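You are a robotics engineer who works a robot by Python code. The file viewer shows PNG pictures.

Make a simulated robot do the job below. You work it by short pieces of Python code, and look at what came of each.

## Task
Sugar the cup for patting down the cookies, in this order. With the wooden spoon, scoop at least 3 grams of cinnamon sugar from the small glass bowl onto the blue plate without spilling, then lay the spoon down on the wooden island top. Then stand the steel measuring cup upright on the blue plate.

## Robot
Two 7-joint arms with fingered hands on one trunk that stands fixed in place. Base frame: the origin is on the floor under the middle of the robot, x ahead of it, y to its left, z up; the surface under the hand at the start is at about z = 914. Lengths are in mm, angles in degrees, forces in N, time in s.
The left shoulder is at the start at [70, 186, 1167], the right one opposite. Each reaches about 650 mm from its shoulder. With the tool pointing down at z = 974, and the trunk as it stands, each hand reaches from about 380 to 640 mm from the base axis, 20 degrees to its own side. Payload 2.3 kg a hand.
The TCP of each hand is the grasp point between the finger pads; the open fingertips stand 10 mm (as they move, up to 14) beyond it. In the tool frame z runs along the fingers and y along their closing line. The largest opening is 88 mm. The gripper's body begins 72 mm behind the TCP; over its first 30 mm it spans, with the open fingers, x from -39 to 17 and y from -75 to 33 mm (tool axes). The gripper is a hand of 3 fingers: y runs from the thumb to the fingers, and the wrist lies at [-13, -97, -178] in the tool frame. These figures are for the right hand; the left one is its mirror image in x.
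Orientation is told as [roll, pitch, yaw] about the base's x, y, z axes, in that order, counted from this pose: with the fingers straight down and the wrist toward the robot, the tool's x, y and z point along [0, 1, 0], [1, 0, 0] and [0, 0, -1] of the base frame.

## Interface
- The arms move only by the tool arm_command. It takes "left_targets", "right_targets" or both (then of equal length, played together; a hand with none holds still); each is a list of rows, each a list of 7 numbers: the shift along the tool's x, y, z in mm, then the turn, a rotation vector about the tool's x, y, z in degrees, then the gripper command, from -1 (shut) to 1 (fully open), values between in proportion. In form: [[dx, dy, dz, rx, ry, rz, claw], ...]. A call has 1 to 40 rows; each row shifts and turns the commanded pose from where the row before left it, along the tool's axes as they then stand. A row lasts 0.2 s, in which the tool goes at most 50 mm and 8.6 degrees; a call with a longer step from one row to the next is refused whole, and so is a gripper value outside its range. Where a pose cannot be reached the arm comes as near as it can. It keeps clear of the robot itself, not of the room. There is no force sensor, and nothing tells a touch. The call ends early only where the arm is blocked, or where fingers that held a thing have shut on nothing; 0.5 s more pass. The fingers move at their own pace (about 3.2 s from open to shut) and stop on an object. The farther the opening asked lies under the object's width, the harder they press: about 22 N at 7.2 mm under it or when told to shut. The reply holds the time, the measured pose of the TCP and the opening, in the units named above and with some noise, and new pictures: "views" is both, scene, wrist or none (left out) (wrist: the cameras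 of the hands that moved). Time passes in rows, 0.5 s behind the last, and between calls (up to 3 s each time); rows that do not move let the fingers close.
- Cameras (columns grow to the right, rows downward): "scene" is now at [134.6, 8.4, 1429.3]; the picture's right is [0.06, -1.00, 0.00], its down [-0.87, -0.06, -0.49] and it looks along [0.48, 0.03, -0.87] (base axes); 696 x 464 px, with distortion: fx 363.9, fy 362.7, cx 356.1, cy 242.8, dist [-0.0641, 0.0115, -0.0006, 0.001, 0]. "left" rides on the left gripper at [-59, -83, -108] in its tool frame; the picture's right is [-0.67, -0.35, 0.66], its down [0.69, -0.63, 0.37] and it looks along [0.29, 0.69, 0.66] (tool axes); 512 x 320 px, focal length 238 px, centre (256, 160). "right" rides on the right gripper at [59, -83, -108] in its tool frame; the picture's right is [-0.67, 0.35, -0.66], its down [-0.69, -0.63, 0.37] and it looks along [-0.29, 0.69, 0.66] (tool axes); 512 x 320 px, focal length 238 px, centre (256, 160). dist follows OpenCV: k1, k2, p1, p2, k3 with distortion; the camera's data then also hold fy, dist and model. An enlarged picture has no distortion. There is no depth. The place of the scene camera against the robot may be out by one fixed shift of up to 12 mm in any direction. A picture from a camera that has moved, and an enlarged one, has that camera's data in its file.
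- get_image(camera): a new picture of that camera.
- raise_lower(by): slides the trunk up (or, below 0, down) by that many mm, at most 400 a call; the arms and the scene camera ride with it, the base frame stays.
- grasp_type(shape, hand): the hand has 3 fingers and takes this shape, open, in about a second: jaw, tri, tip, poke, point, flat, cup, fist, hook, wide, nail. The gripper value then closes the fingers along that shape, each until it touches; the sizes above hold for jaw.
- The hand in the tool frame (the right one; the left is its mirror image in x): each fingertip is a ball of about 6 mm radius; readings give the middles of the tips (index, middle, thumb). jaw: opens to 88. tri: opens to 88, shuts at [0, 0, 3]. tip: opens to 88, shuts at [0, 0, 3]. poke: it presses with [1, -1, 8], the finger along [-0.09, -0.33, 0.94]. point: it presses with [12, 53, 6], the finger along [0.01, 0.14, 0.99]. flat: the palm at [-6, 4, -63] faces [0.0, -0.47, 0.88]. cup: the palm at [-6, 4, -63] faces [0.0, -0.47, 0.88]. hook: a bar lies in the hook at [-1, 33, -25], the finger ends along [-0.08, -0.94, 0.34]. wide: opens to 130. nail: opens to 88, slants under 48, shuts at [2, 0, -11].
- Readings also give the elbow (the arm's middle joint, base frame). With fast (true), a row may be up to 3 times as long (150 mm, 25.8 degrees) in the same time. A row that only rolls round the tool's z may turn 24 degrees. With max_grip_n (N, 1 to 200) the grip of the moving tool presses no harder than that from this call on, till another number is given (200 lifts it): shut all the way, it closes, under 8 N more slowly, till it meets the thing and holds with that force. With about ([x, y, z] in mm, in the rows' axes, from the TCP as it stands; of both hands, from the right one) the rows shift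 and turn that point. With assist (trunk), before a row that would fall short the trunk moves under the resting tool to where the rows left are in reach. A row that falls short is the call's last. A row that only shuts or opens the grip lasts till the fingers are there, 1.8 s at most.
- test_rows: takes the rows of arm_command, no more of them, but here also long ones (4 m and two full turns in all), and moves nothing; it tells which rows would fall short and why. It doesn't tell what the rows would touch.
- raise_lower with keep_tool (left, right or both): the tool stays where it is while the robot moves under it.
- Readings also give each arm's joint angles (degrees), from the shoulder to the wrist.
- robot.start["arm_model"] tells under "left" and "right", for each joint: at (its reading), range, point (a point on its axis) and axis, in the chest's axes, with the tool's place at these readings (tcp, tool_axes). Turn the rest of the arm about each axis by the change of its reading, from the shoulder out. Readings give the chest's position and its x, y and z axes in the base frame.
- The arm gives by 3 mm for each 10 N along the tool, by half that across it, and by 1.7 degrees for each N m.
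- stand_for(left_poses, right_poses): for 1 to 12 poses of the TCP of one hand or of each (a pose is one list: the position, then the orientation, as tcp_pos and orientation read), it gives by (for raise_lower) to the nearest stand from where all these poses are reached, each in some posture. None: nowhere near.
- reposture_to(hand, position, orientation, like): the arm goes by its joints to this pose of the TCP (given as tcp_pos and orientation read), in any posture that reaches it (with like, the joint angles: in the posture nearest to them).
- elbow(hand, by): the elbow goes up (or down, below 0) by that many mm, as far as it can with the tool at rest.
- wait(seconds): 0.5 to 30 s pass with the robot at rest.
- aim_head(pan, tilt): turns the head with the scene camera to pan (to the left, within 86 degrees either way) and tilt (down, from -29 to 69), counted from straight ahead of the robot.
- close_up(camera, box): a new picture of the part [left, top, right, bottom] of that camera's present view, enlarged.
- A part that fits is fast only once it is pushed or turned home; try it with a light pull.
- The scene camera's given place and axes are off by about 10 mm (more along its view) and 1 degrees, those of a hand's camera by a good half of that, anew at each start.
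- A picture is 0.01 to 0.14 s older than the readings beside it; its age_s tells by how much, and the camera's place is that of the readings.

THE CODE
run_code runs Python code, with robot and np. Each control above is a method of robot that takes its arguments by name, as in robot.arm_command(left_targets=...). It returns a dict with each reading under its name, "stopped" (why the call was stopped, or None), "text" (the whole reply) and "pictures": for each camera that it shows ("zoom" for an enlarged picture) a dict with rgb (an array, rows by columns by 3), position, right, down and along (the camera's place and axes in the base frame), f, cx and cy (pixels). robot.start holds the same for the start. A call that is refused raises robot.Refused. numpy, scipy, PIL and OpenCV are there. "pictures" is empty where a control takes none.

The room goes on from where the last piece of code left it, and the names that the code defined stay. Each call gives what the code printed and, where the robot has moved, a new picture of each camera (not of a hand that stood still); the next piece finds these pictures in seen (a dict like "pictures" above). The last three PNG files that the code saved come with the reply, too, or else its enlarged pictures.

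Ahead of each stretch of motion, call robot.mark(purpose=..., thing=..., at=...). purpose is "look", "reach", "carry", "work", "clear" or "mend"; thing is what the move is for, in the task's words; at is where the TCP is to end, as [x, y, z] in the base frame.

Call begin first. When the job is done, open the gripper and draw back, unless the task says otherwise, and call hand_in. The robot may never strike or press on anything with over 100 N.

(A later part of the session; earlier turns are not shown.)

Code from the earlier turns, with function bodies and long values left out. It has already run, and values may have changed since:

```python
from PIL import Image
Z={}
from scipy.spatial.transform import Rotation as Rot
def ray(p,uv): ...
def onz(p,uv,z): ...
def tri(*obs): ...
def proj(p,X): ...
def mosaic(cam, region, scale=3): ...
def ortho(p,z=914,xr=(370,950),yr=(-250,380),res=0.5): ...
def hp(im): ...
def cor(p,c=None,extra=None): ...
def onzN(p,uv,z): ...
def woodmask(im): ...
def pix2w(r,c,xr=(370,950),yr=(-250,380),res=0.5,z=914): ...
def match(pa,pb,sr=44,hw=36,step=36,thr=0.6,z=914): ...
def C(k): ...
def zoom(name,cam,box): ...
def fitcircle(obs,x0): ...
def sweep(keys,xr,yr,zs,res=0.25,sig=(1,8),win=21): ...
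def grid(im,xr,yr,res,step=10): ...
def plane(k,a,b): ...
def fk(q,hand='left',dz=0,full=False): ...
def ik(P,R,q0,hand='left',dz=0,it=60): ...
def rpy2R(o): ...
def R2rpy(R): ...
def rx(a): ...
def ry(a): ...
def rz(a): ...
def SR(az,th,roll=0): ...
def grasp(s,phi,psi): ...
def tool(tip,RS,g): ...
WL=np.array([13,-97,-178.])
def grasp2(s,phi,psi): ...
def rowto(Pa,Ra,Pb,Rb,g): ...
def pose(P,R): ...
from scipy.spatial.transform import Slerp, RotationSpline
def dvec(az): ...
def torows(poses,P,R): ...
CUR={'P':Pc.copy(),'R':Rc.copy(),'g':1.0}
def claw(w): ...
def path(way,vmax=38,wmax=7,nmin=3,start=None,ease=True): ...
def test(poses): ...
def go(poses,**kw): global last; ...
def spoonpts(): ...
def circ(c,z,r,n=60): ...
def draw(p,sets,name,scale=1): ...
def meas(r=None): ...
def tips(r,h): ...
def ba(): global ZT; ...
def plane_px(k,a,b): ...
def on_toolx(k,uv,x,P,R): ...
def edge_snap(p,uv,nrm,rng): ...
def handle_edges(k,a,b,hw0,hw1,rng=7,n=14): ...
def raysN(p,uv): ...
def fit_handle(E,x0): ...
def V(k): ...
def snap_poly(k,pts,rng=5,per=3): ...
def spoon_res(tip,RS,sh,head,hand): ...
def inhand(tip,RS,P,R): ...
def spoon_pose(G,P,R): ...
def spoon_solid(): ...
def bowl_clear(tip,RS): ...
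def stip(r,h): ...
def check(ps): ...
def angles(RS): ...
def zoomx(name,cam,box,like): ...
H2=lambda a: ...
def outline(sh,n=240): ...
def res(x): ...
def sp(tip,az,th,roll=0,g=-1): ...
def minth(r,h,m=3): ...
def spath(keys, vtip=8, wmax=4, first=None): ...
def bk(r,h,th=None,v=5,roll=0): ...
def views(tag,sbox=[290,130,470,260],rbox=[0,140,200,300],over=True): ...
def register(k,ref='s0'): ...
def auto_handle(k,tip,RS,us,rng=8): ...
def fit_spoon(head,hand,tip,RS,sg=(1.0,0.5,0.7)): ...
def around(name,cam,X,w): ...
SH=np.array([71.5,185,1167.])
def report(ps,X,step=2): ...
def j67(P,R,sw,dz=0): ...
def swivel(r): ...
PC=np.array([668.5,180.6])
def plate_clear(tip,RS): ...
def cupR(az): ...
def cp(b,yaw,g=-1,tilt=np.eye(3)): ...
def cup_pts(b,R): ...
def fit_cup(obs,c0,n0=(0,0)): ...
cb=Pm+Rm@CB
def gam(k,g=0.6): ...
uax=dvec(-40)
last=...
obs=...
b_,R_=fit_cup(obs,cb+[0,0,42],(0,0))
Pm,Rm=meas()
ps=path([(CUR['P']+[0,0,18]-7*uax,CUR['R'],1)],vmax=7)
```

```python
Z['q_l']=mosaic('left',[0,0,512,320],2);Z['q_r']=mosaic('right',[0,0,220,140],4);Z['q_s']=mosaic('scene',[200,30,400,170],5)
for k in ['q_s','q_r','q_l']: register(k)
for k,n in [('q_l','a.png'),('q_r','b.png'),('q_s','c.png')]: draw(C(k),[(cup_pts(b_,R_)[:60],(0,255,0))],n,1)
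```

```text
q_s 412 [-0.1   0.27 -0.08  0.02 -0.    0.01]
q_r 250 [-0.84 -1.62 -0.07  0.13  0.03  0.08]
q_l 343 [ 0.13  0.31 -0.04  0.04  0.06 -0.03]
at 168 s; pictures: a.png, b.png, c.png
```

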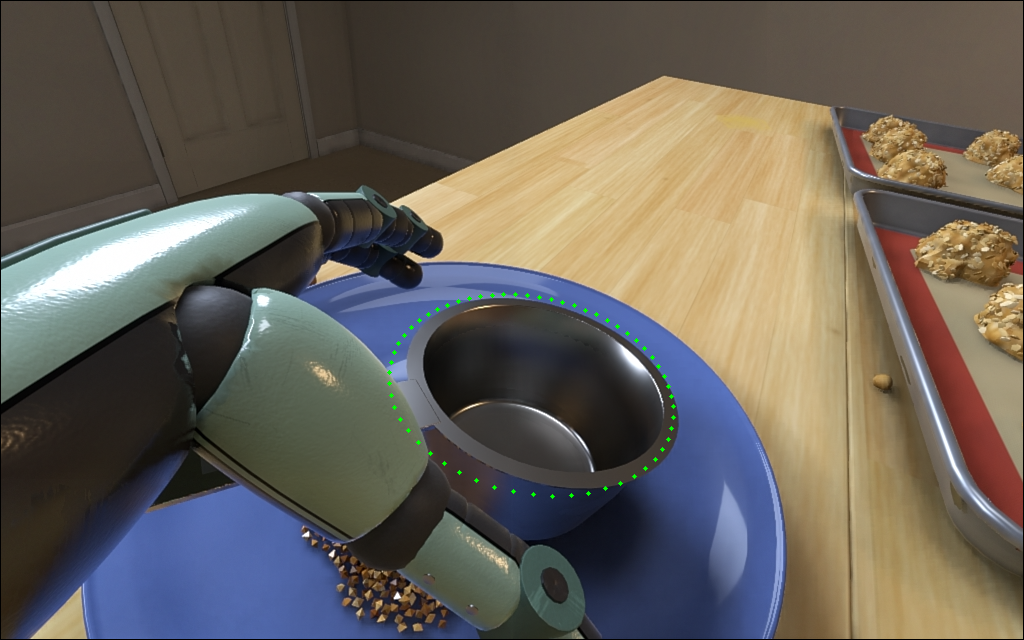

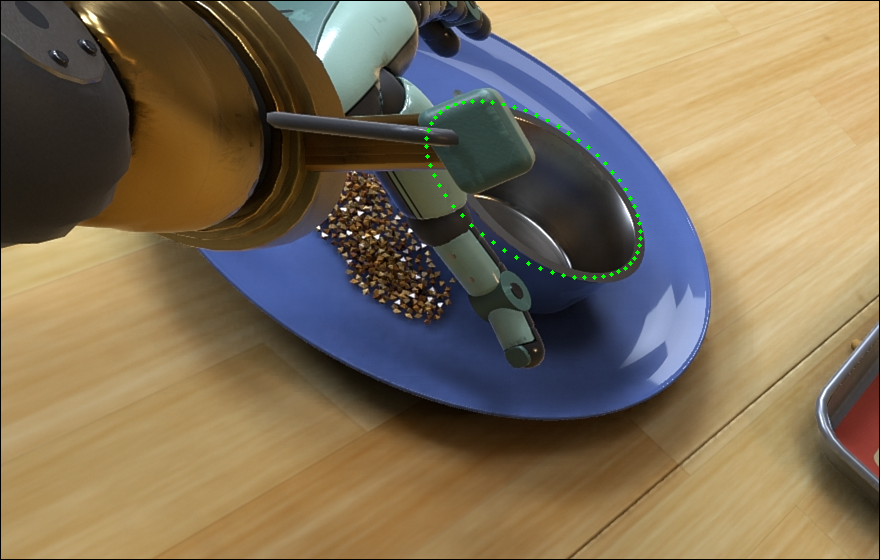

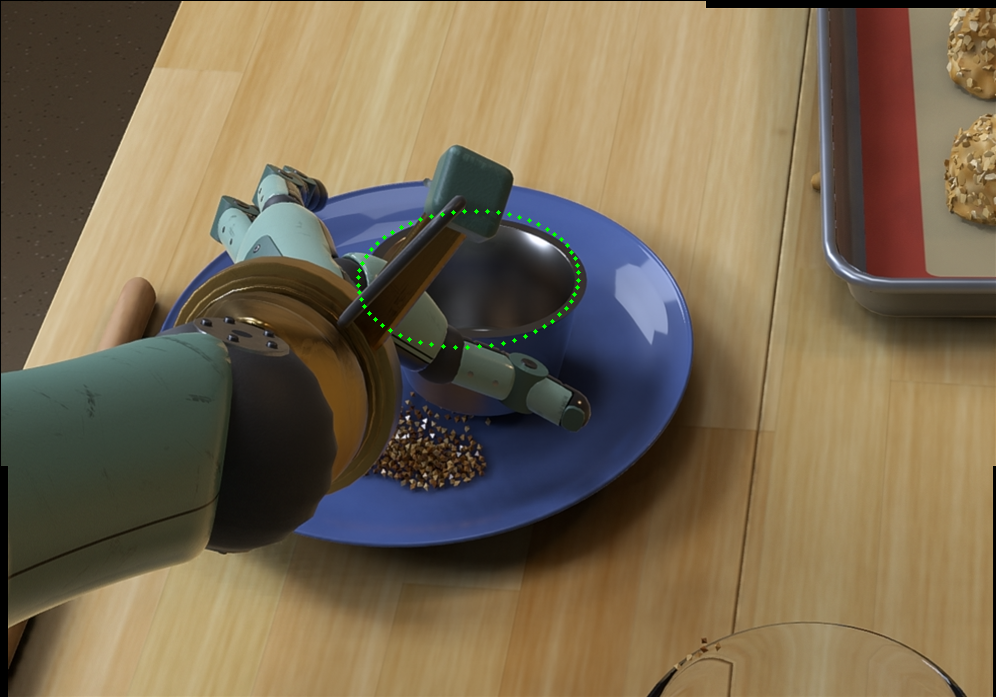

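```python
obs=[('q_l',snap_poly('q_l',[(407,365),(416,332),(450,305),(505,297),(570,310),(630,342),(669,390),(678,435),(655,472),(605,488),(545,483),(490,465),(450,440)],3),38.7),
('q_s',snap_poly('q_s',[(510,216),(550,228),(578,251),(587,280),(572,311),(535,331),(490,338),(455,335)],3),38.7),
('q_r',snap_poly('q_r',[(525,114),(570,142),(612,183),(640,225),(644,258),(625,279),(588,281),(545,265),(505,240)],3),38.7)]
b_,R_=fit_cup(obs,cb+[0,0,42],(5,0))
around('z4','scene',b_+[-15,5,0],70);Z['z4']['extra']=Z['q_s']['extra'];draw(gam('z4',0.5),[(cup_pts(b_,R_),(0,255,0))],'c.png',1.5)
around('z1','right',b_+[-15,5,0],80);Z['z1']['extra']=Z['q_r']['extra'];draw(gam('z1',0.5),[(cup_pts(b_,R_),(0,255,0))],'b.png',2)
```

```text
rim [674.1 157.4 964. ] lean x,y [ 7.2 -4.6] tilt 8.5 bottom [669.3 160.4 926.4] edge z 922.6 930.3 res 0.08
at 168 s; pictures: c.png, b.png
```

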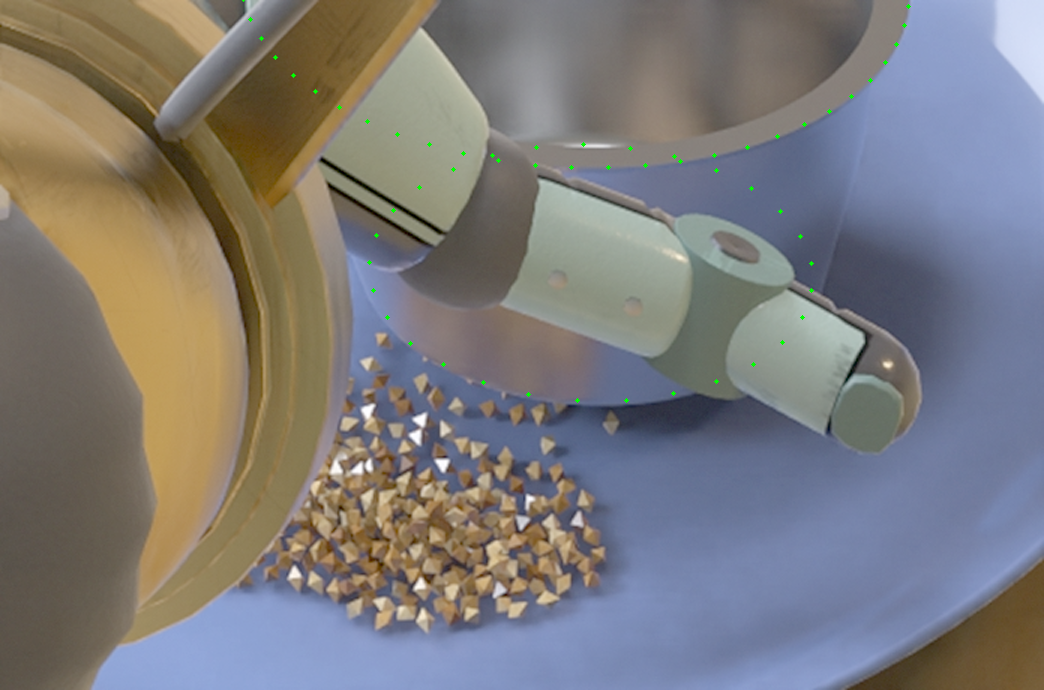

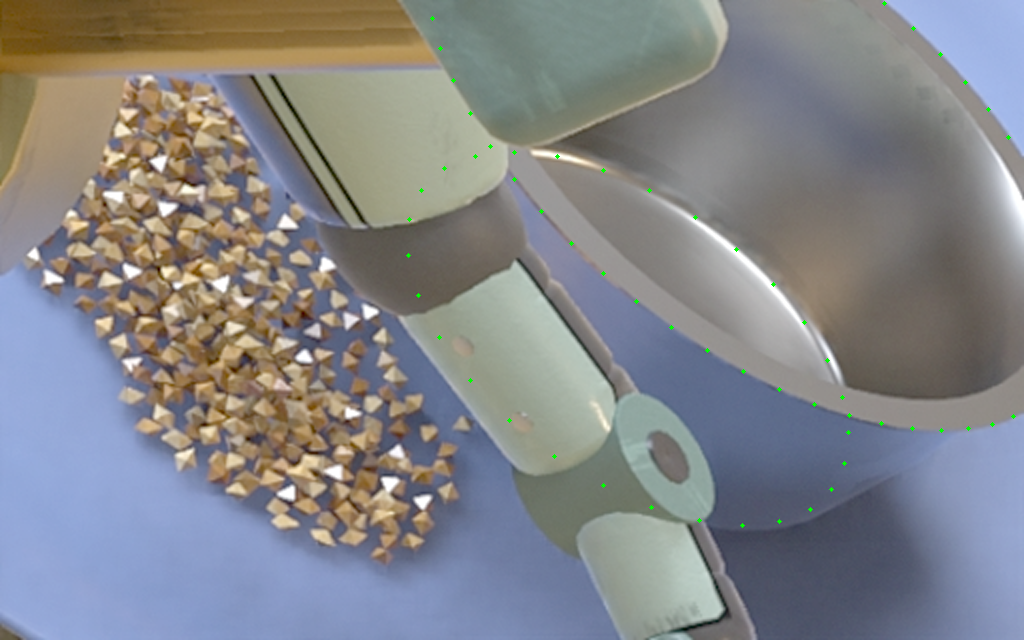

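```python
Pm,Rm=meas();OFF=CUR['P']-Pm;ROFF=CUR['R']@Rm.T
Rk=ROFF@rz(-38)@grasp2(0,47,2.5)[1];Pk=b_+22*R_[:,2]-1.5*dvec(-38)
robot.mark(purpose='mend',thing='steel measuring cup, upright on the blue plate',at=[float(v) for v in Pk.round()])
g=-1+2*92/130
ps=path([(Pk+OFF,Rk,g)],vmax=5,wmax=3);ps+=[ps[-1]]*2
if test(ps): go(ps)
T=tips(last,'left');print(Pk,(T-b_)@R_@rz(-38))
```

```text
7 rows: every row is in reach
t: 170.2
left_tcp_pos: [672.3, 159.7, 946.4]
left_orientation: [-46.9, -2.8, 52.2]
left_finger_gap: 92.5
left_shape: wide
left_fingertips: [[-4.9, 51.1, 1.5], [9.3, 53.3, 1.2], [0.3, -51.7, -0.1]]
left_joint angles: [102.0, 2.6, 16.7, 41.3, 86.9, 17.1, -38.0]
left_elbow: [298.4, 190.8, 1134.7]
right_tcp_pos: [453.6, -37.8, 1161.2]
right_orientation: [-0.1, 0.0, -0.1]
right_finger_gap: 87.7
right_shape: jaw
right_fingertips: [[4.5, 49.0, 1.3], [-8.2, 50.2, 3.3], [-0.1, -49.6, 1.4]]
right_joint angles: [162.9, -10.3, 21.4, 69.8, -13.8, -56.8, 28.5]
right_elbow: [154.2, -137.3, 1315.5]
left joints allow a turn about the tool's z of: [0.0, -10.0]
trunk travel left (down, up): [-667.0, 173.0]
chest position: [6.1, 1.2, 1109.7]
chest axes: [[1.0, 0.0, -0.0058], [0.0, 1.0, -0.0008], [0.0058, 0.0008, 1.0]]
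head pan, tilt: [3.7, 60.7]
stopped None aim [669.5, 159.1, 948.4, -47.1, -2.4, 52.1]
[670.89342135 159.59515953 948.17651021] [[  3.22918509  51.82003139  26.55993358]
 [ -5.11576746  54.63789478  15.20249492]
 [  0.16378952 -50.61117613  16.76753474]]
at 170 s; pictures: scene, left
```

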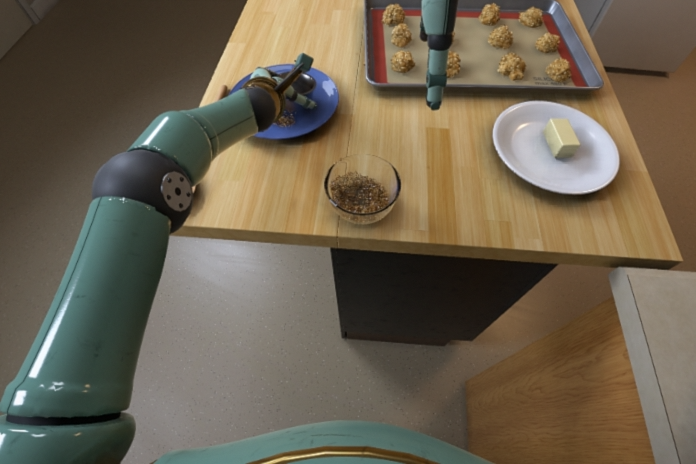

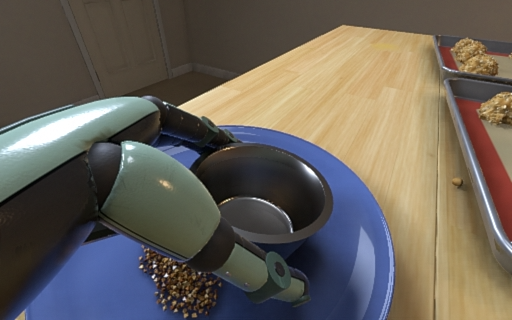

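```python
Pm,Rm=meas();OFF=CUR['P']-Pm;ROFF=CUR['R']@Rm.T
CB=Rm.T@(b_-Pm);CR=Rm.T@R_
TG=np.array([680.,150.])
hold=[(CUR['P'],CUR['R'],-1)]*3
ps=path([cp((670,160,937),0,tilt=Slerp([0,1],Rot.from_matrix([R_,np.eye(3)]))(0.6).as_matrix()),cp(np.r_[TG,939],0)],vmax=5,wmax=2.5,start=hold[0])
print([round(np.linalg.norm(P-OFF+R@WL-(SH-[0,0,58]))) for P,R,g in ps+[cp(np.r_[TG,922],0)]])
if test(hold+ps+[cp(np.r_[TG,922],0)]):
    go(hold,max_grip_n=6)
    if 55<last['left_finger_gap']<76: go(ps)
```

```text
[432, 430, 427, 424, 425, 428, 429, 430, 433]
12 rows: every row is in reach
t: 173.8
left_tcp_pos: [672.5, 160.1, 946.8]
left_orientation: [-47.0, -2.6, 52.2]
left_finger_gap: 56.5
left_shape: wide
left_fingertips: [[-5.2, 37.0, 2.3], [8.1, 34.1, 3.6], [0.2, -35.7, 1.6]]
left_joint angles: [102.0, 2.7, 16.7, 41.3, 86.9, 17.1, -38.1]
left_elbow: [298.4, 190.8, 1134.7]
right_tcp_pos: [453.6, -37.7, 1161.3]
right_orientation: [-0.1, 0.0, -0.1]
right_finger_gap: 87.7
right_shape: jaw
right_fingertips: [[4.5, 49.0, 1.3], [-8.2, 50.2, 3.3], [-0.1, -49.6, 1.4]]
right_joint angles: [162.9, -10.3, 21.4, 69.9, -13.8, -56.8, 28.5]
right_elbow: [154.2, -137.3, 1315.5]
left joints allow a turn about the tool's z of: [0.0, -10.0]
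trunk travel left (down, up): [-667.0, 173.0]
chest position: [6.2, 1.3, 1109.7]
chest axes: [[1.0, 0.0, -0.0059], [0.0, 1.0, -0.0009], [0.0059, 0.0009, 1.0]]
head pan, tilt: [3.7, 60.7]
stopped None aim [669.5, 159.1, 948.4, -47.1, -2.4, 52.1]
t: 176.0
left_tcp_pos: [680.5, 149.8, 960.1]
left_orientation: [-55.5, -3.4, 52.5]
left_finger_gap: 56.5
left_shape: wide
left_fingertips: [[-5.2, 37.0, 2.3], [8.1, 34.1, 3.6], [0.1, -36.0, 1.2]]
left_joint angles: [102.2, 0.2, 9.9, 43.5, 54.9, 13.8, 5.1]
left_elbow: [297.6, 183.1, 1134.5]
right_tcp_pos: [453.6, -37.8, 1161.3]
right_orientation: [-0.1, 0.0, -0.1]
right_finger_gap: 87.7
right_shape: jaw
right_fingertips: [[4.5, 49.0, 1.3], [-8.2, 50.2, 3.3], [-0.1, -49.6, 1.4]]
right_joint angles: [163.0, -10.3, 21.4, 70.1, -13.8, -56.7, 28.5]
right_elbow: [155.2, -135.6, 1315.9]
left joints allow a turn about the tool's z of: [0.0, 0.0]
trunk travel left (down, up): [-667.0, 173.0]
chest position: [6.3, 1.3, 1110.2]
chest axes: [[1.0, 0.0, -0.006], [0.0, 1.0, -0.0009], [0.006, 0.0009, 1.0]]
head pan, tilt: [3.7, 60.7]
stopped None aim [677.6, 150.3, 961.2, -55.6, -3.2, 52.6]
at 176 s; pictures: scene, left
```

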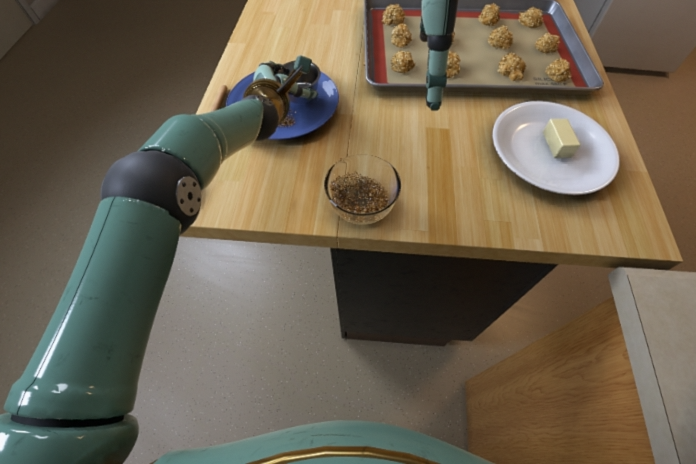

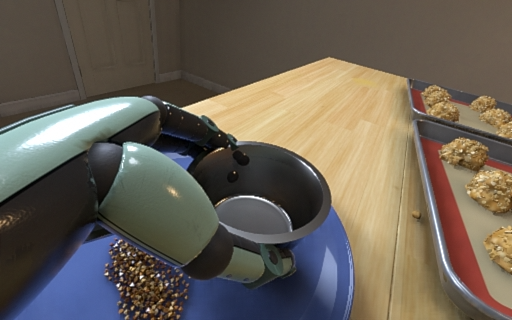

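```python
Z['q_l']=mosaic('left',[0,0,512,320],2);Z['q_r']=mosaic('right',[0,0,220,140],4);Z['q_s']=mosaic('scene',[200,30,400,170],5)
for k in ['q_s','q_r','q_l']: register(k)
Pm,Rm=meas();cb=Pm+Rm@CB;cR=Rm@CR;print(cb,cR[:,2])
for k,n in [('q_l','a.png'),('q_r','b.png'),('q_s','c.png')]: draw(gam(k,0.7),[(cup_pts(cb,cR)[:60],(0,255,0)),(circ(TG,922.5,27,30),(255,0,0))],n,1.3)
```

```text
q_s 408 [-0.19  0.59 -0.03  0.05  0.    0.01]
q_r 250 [-1.05 -1.65 -0.1   0.12  0.06  0.07]
q_l 287 [ 0.83  0.09 -1.3   0.09  0.07 -0.03]
[680.03636311 148.84174987 939.91377256] [0.0005188  0.0036666  0.99999314]
at 176 s; pictures: a.png, b.png, c.png
```

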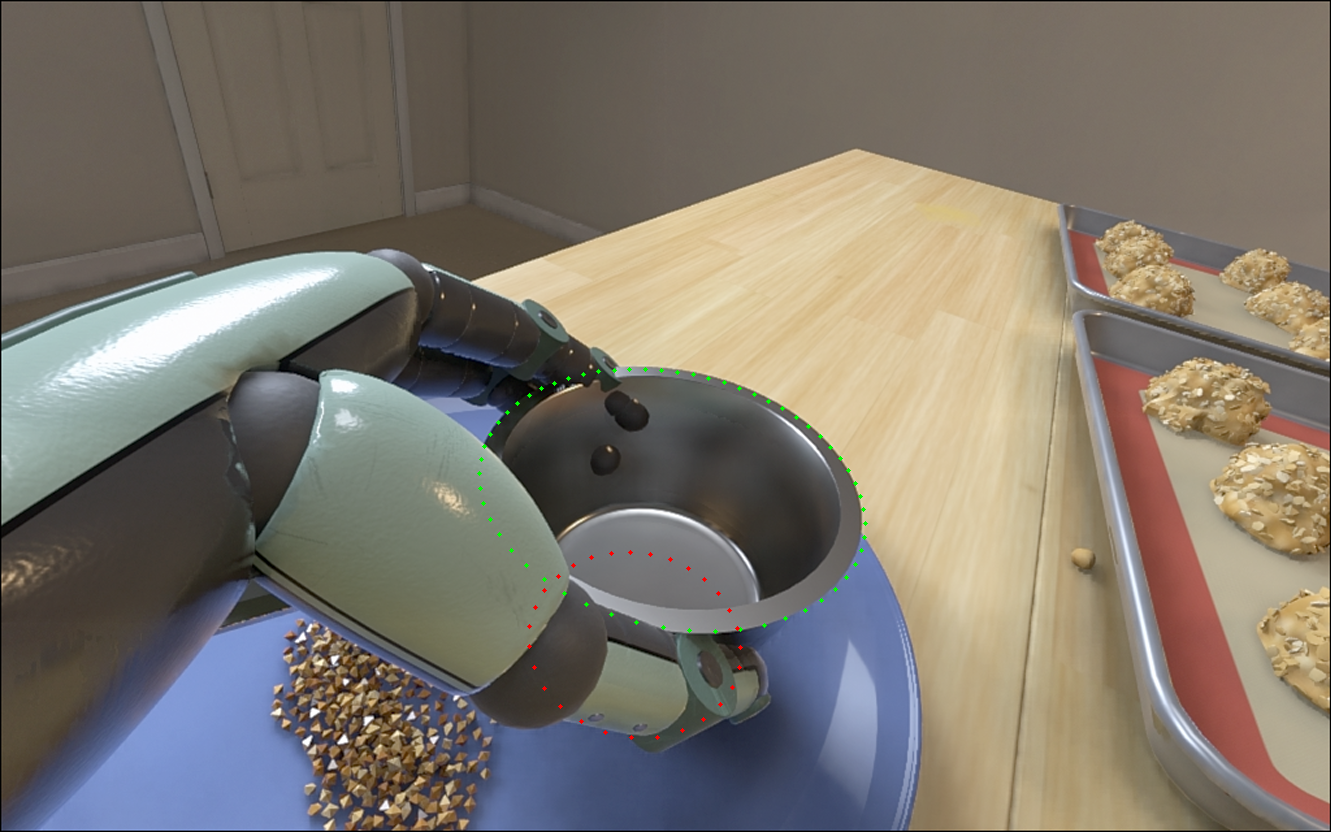

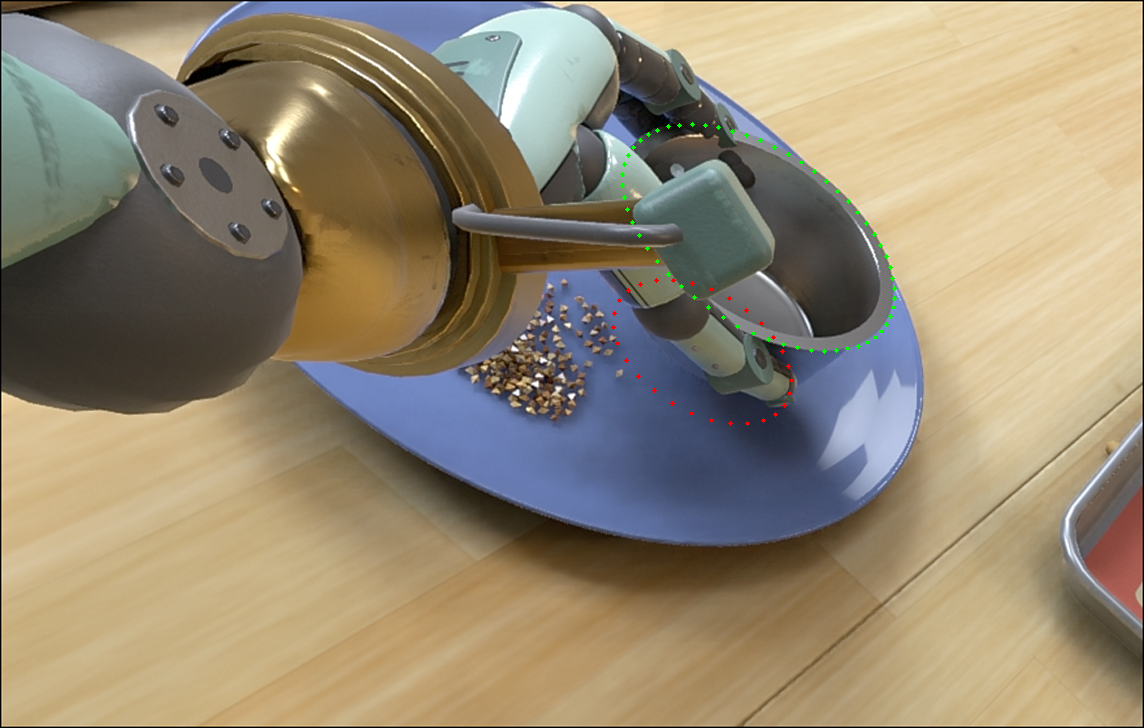

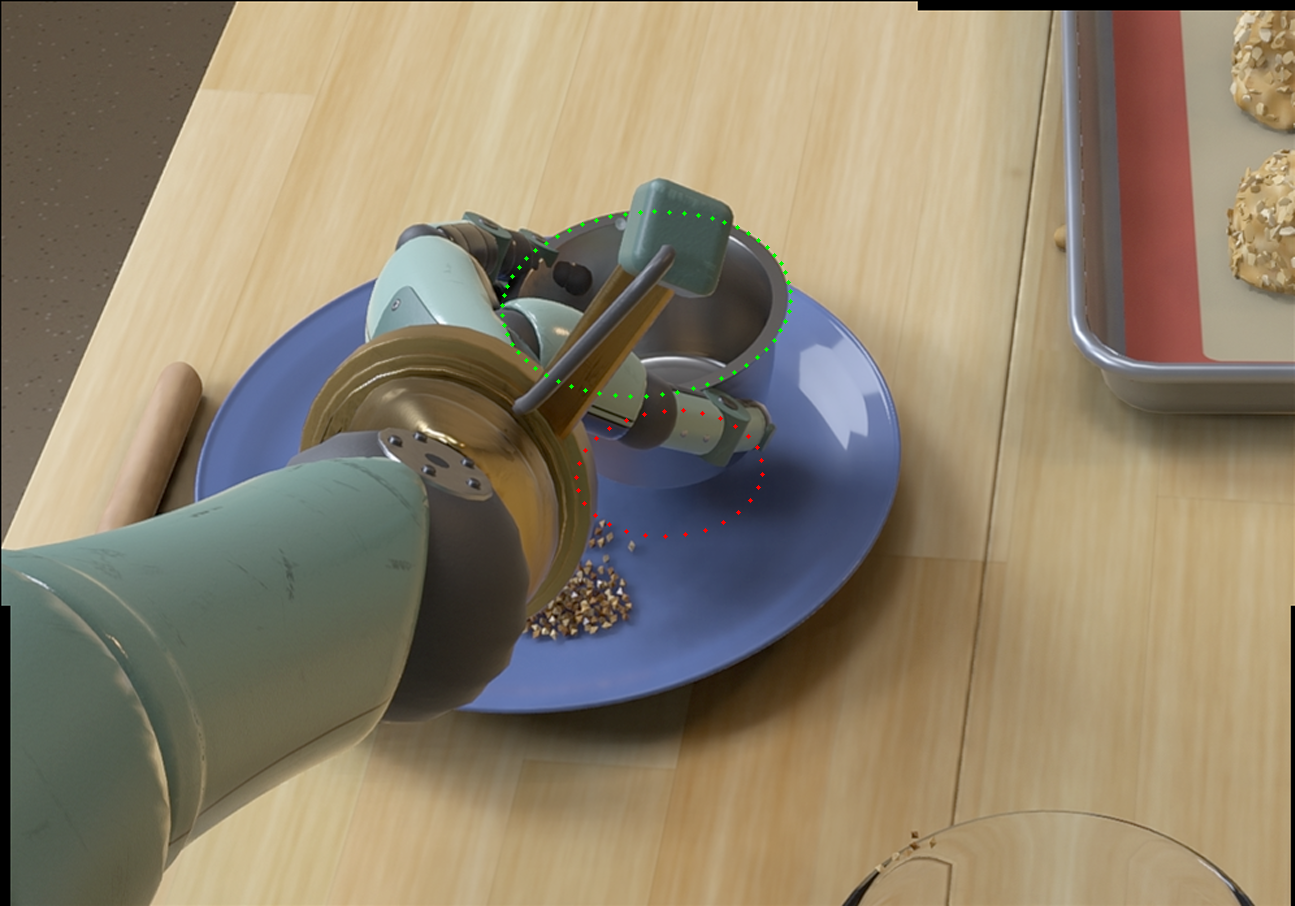

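```python
Pd=CUR['P']+[2,0.5,-17.5];Rd=CUR['R']
ps=path([(Pd,Rd,-1)],vmax=5)
if test(ps): go(ps)
Z['q_l']=mosaic('left',[0,0,512,320],2);Z['q_r']=mosaic('right',[0,0,220,140],4);Z['q_s']=mosaic('scene',[200,30,400,170],5)
for k in ['q_s','q_r','q_l']: register(k)
Pm,Rm=meas();cb=Pm+Rm@CB;cR=Rm@CR;print(cb,cR[:,2])
for k,n in [('q_l','a.png'),('q_r','b.png'),('q_s','c.png')]: draw(gam(k,0.7),[(cup_pts(cb,cR)[:60],(0,255,0))],n,1)
```

```text
7 rows: every row is in reach
t: 177.9
left_tcp_pos: [682.6, 150.9, 943.5]
left_orientation: [-55.5, -3.3, 52.5]
left_finger_gap: 60.6
left_shape: wide
left_fingertips: [[-4.4, 36.8, 3.7], [9.3, 32.9, 3.0], [-1.0, -36.0, 3.2]]
left_joint angles: [97.3, -0.5, 9.0, 37.7, 56.9, 12.7, 3.7]
left_elbow: [299.2, 180.8, 1115.4]
right_tcp_pos: [453.5, -37.8, 1161.3]
right_orientation: [-0.1, 0.0, -0.1]
right_finger_gap: 87.7
right_shape: jaw
right_fingertips: [[4.5, 49.0, 1.3], [-8.2, 50.2, 3.3], [-0.1, -49.6, 1.4]]
right_joint angles: [162.9, -10.3, 21.4, 70.0, -13.8, -56.7, 28.5]
right_elbow: [155.2, -135.6, 1315.9]
left joints allow a turn about the tool's z of: [0.0, 0.0]
trunk travel left (down, up): [-667.0, 173.0]
chest position: [6.1, 1.2, 1110.2]
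chest axes: [[1.0, 0.0, -0.0057], [0.0, 1.0, -0.0008], [0.0057, 0.0008, 1.0]]
head pan, tilt: [3.7, 60.7]
stopped None aim [679.6, 150.8, 943.7, -55.6, -3.2, 52.6]
q_s 448 [-0.2   0.72 -0.04  0.05  0.01  0.  ]
q_r 254 [-0.93 -1.72 -0.08  0.12  0.05  0.08]
q_l 334 [-0.36 -0.16 -1.57  0.19 -0.04  0.06]
[682.11491644 149.91380003 923.31562276] [0.00158127 0.00505125 0.99998599]
at 178 s; pictures: scene, left, a.png, b.png, c.png
```

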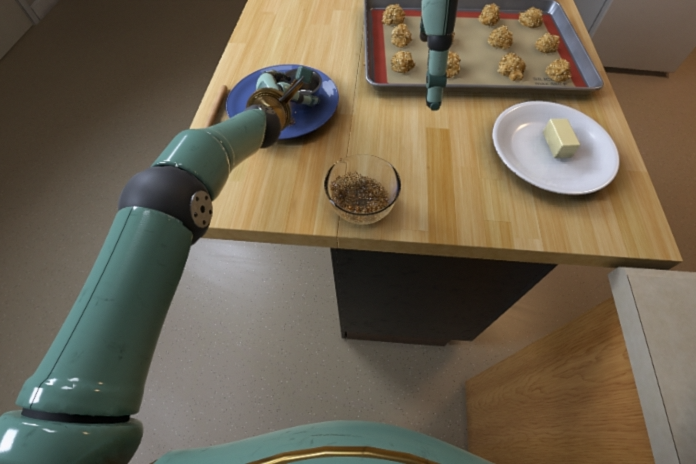

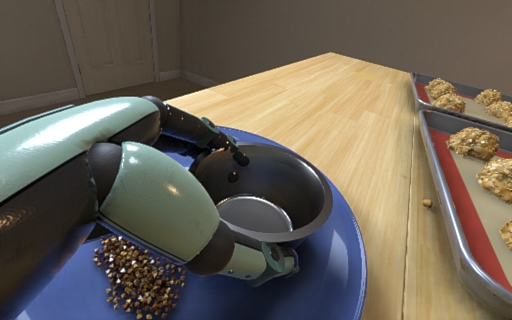

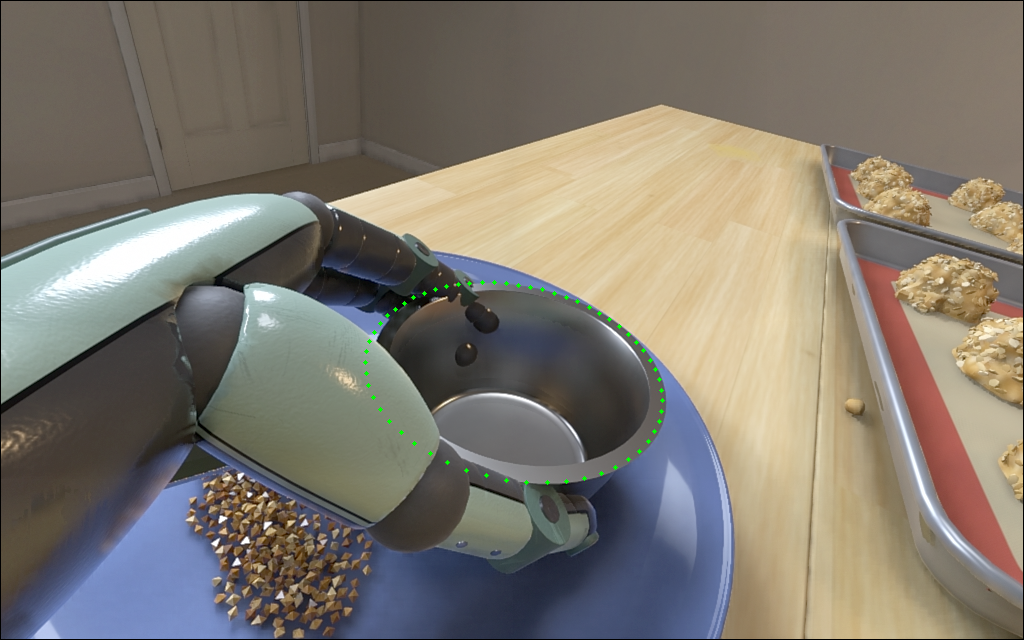

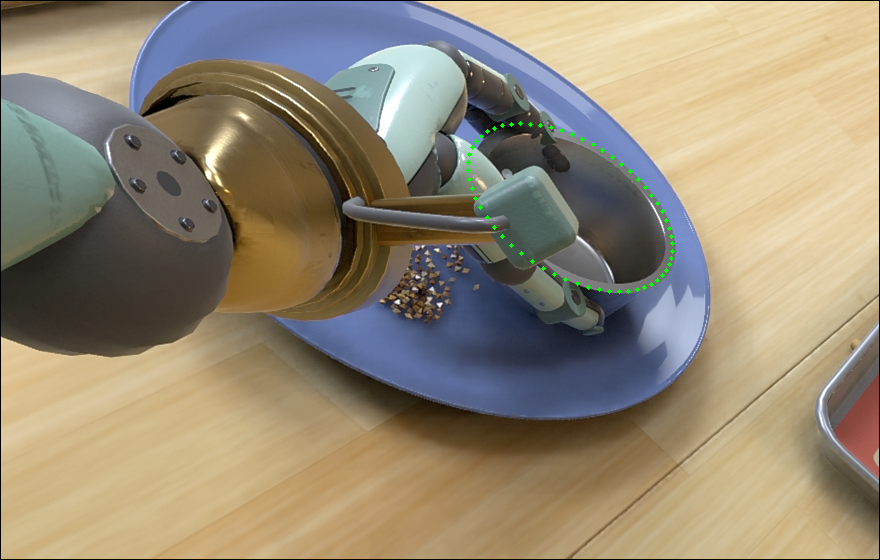

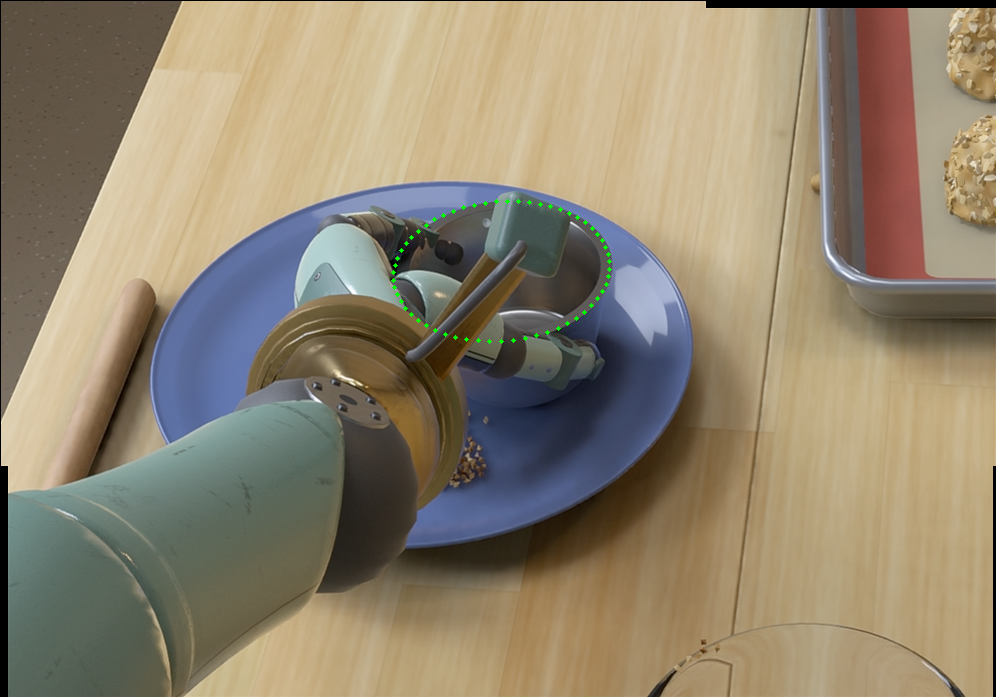

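```python
g=-1+2*112/130
robot.mark(purpose='clear',thing='steel measuring cup',at=[500,300,1080])
Pd=CUR['P']+[0,0,-0.7];Rd=CUR['R']
ps=[(Pd,Rd,-1+2*78/130),(Pd,Rd,g),(Pd,Rd,g),(Pd,Rd,g)]
go(ps)
ps=path([(Pd+[0,0,45]-12*dvec(-38),Rd,1),(np.array([590,225,1050.]),rpy2R([-38,-10,45]),1),(np.array([490,310,1085.]),rpy2R([-15,-15,35]),1)],vmax=26,wmax=6)
if last['left_finger_gap']>98 and test(ps): go(ps)
```

```text
t: 180.4
left_tcp_pos: [682.6, 150.8, 941.2]
left_orientation: [-55.5, -3.3, 52.6]
left_finger_gap: 111.8
left_shape: wide
left_fingertips: [[-5.2, 61.5, -4.5], [9.3, 62.1, -3.3], [0.3, -63.0, -5.9]]
left_joint angles: [97.0, -0.4, 8.9, 37.4, 56.9, 12.6, 3.6]
left_elbow: [299.2, 181.2, 1117.0]
right_tcp_pos: [453.6, -37.9, 1161.3]
right_orientation: [-0.1, 0.0, -0.1]
right_finger_gap: 87.7
right_shape: jaw
right_fingertips: [[4.5, 49.0, 1.3], [-8.2, 50.2, 3.3], [-0.1, -49.6, 1.4]]
right_joint angles: [162.9, -10.3, 21.4, 70.0, -13.8, -56.7, 28.5]
right_elbow: [155.2, -135.6, 1315.9]
left joints allow a turn about the tool's z of: [0.0, 0.0]
trunk travel left (down, up): [-667.0, 173.0]
chest position: [6.1, 1.2, 1110.2]
chest axes: [[1.0, 0.0, -0.0058], [0.0, 1.0, -0.0008], [0.0058, 0.0008, 1.0]]
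head pan, tilt: [3.7, 60.7]
stopped None aim [679.6, 150.8, 943.0, -55.6, -3.2, 52.6]
15 rows: every row is in reach
t: 184.3
left_tcp_pos: [487.0, 307.3, 1085.6]
left_orientation: [-15.1, -15.2, 35.1]
left_finger_gap: 129.7
left_shape: wide
left_fingertips: [[-4.5, 70.5, -12.5], [9.2, 70.5, -11.0], [-0.7, -70.4, -13.2]]
left_joint angles: [162.3, 2.9, -19.8, 105.6, 34.2, -2.8, -13.2]
left_elbow: [159.1, 204.4, 1319.7]
right_tcp_pos: [453.3, -37.7, 1161.3]
right_orientation: [-0.1, 0.0, -0.1]
right_finger_gap: 87.7
right_shape: jaw
right_fingertips: [[4.5, 49.0, 1.3], [-8.2, 50.2, 3.3], [-0.1, -49.6, 1.4]]
right_joint angles: [162.5, -10.2, 21.3, 69.6, -13.9, -56.7, 28.4]
right_elbow: [159.8, -136.6, 1314.0]
left joints allow a turn about the tool's z of: [110.0, -10.0]
trunk travel left (down, up): [-667.0, 173.0]
chest position: [5.2, 1.6, 1109.3]
chest axes: [[1.0, 0.0, -0.0043], [0.0, 1.0, -0.0015], [0.0043, 0.0015, 1.0]]
head pan, tilt: [3.7, 60.7]
stopped None aim [490.0, 310.0, 1085.0, -15.0, -15.0, 35.0]
at 184 s; pictures: scene, left
```

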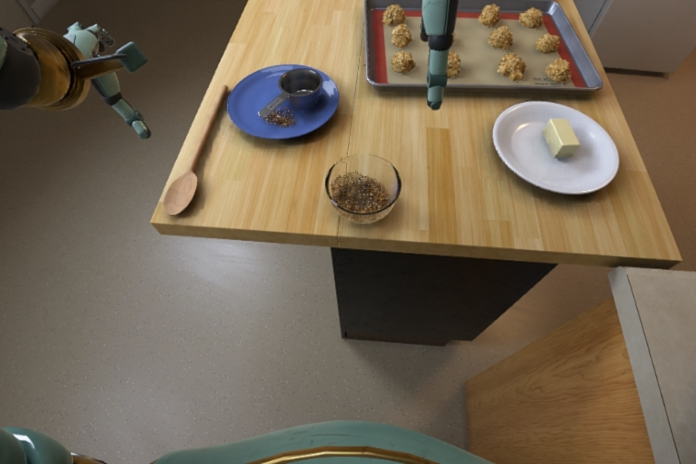

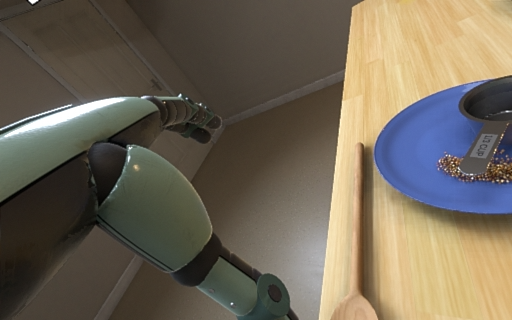

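```python
Z['q_l']=mosaic('left',[0,0,512,320],2);Z['q_r']=mosaic('right',[0,0,220,280],4);Z['q_s']=mosaic('scene',[140,40,420,250],4)
for k in ['q_s','q_r','q_l']: register(k)
for k,n in [('q_l','a.png'),('q_r','b.png'),('q_s','c.png')]: draw(C(k),[(circ(PC,935.3,98.9,40),(255,255,0))],n,1)
```

```text
q_s 491 [-0.16  0.26 -0.06  0.02  0.01 -0.  ]
q_r 480 [-0.81 -1.84  0.01  0.12  0.04  0.06]
q_l 288 [ 0.21  0.53 -0.41  0.05  0.1  -0.03]
at 184 s; pictures: a.png, b.png, c.png
```

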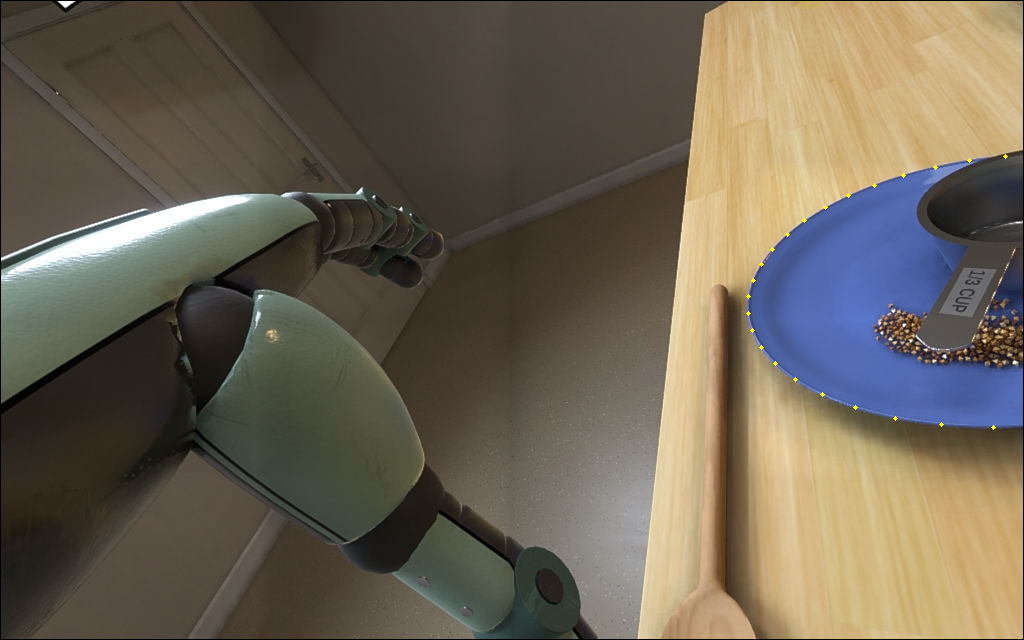

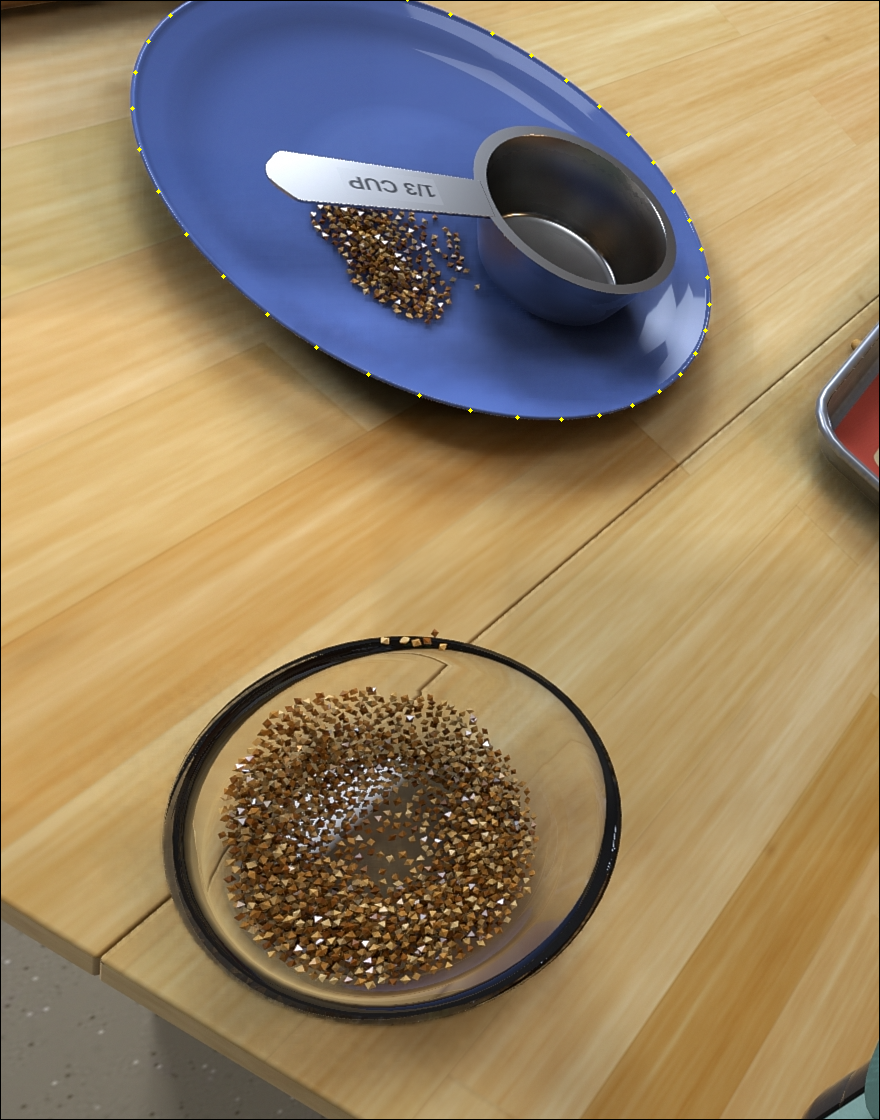

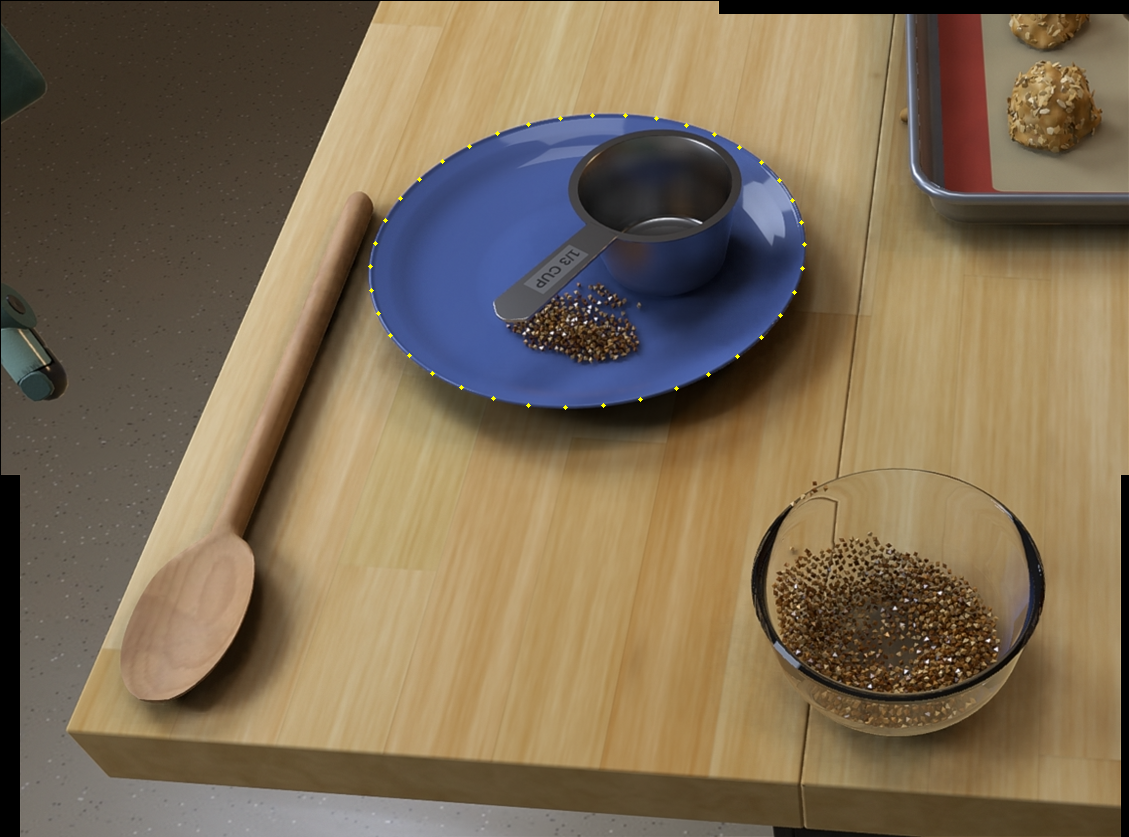

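```python
obs=[('q_l',snap_poly('q_l',[(965,167),(935,186),(918,210),(927,232),(955,244)],3),38.7),
('q_s',snap_poly('q_s',[(580,218),(569,190),(582,158),(620,135),(665,129),(712,141),(740,175),(734,208),(700,233),(655,242),(630,240)],3),38.7),
('q_r',snap_poly('q_r',[(474,170),(482,141),(520,126),(575,138),(630,171),(668,217),(675,258),(655,286),(612,293),(560,278),(510,238)],3),38.7)]
b_,R_=fit_cup(obs,cb+[0,0,38],(0,0))
around('h_s','scene',np.array([640,185,923]),70);Z['h_s']['extra']=Z['q_s']['extra'];around('h_r','right',np.array([640,185,923]),80);Z['h_r']['extra']=Z['q_r']['extra']
xr=(605,675);yr=(145,225)
Image.fromarray(np.hstack([grid(ortho(C(k),922.7,xr,yr,0.11),xr,yr,0.11) for k in ['h_s','h_r']])).save('c.png')
```

```text
rim [683.  148.9 960.9] lean x,y [ 0.1 -0.1] tilt 0.1 bottom [682.9 148.9 922.9] edge z 922.9 923.0 res 0.1
at 184 s; pictures: c.png
```

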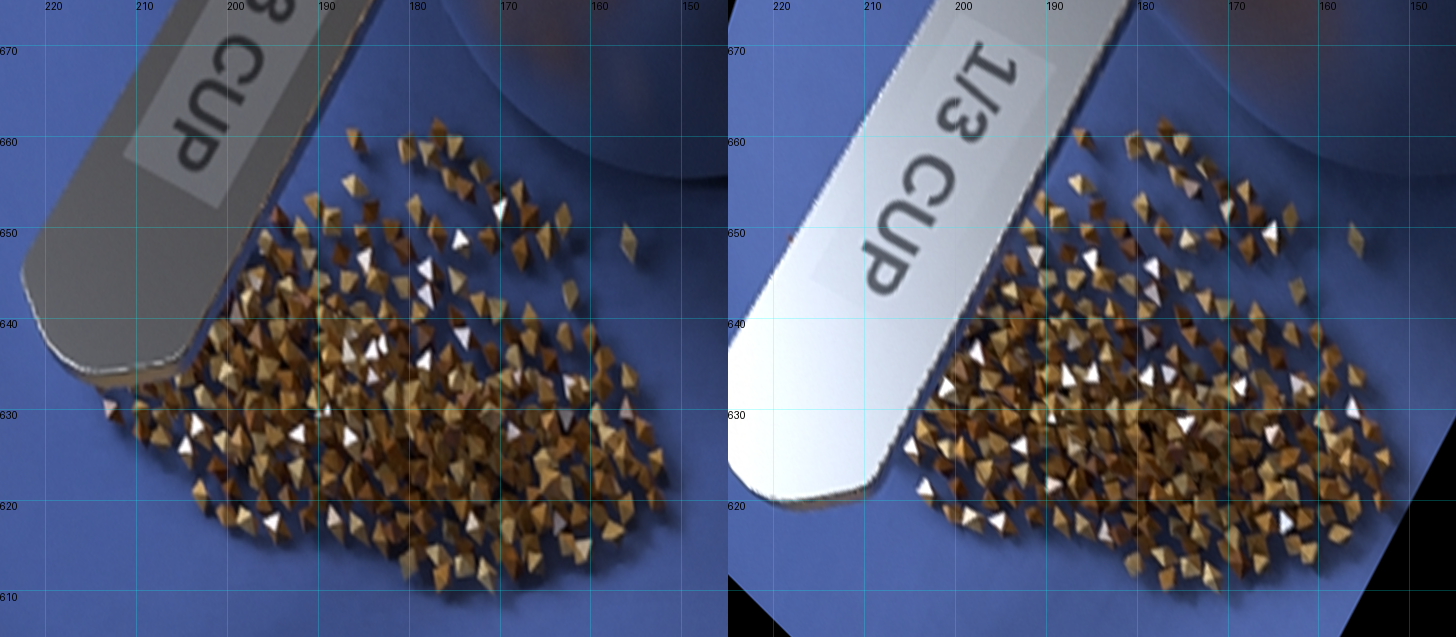

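Request:
hand_in()

```text
Handed in.
```

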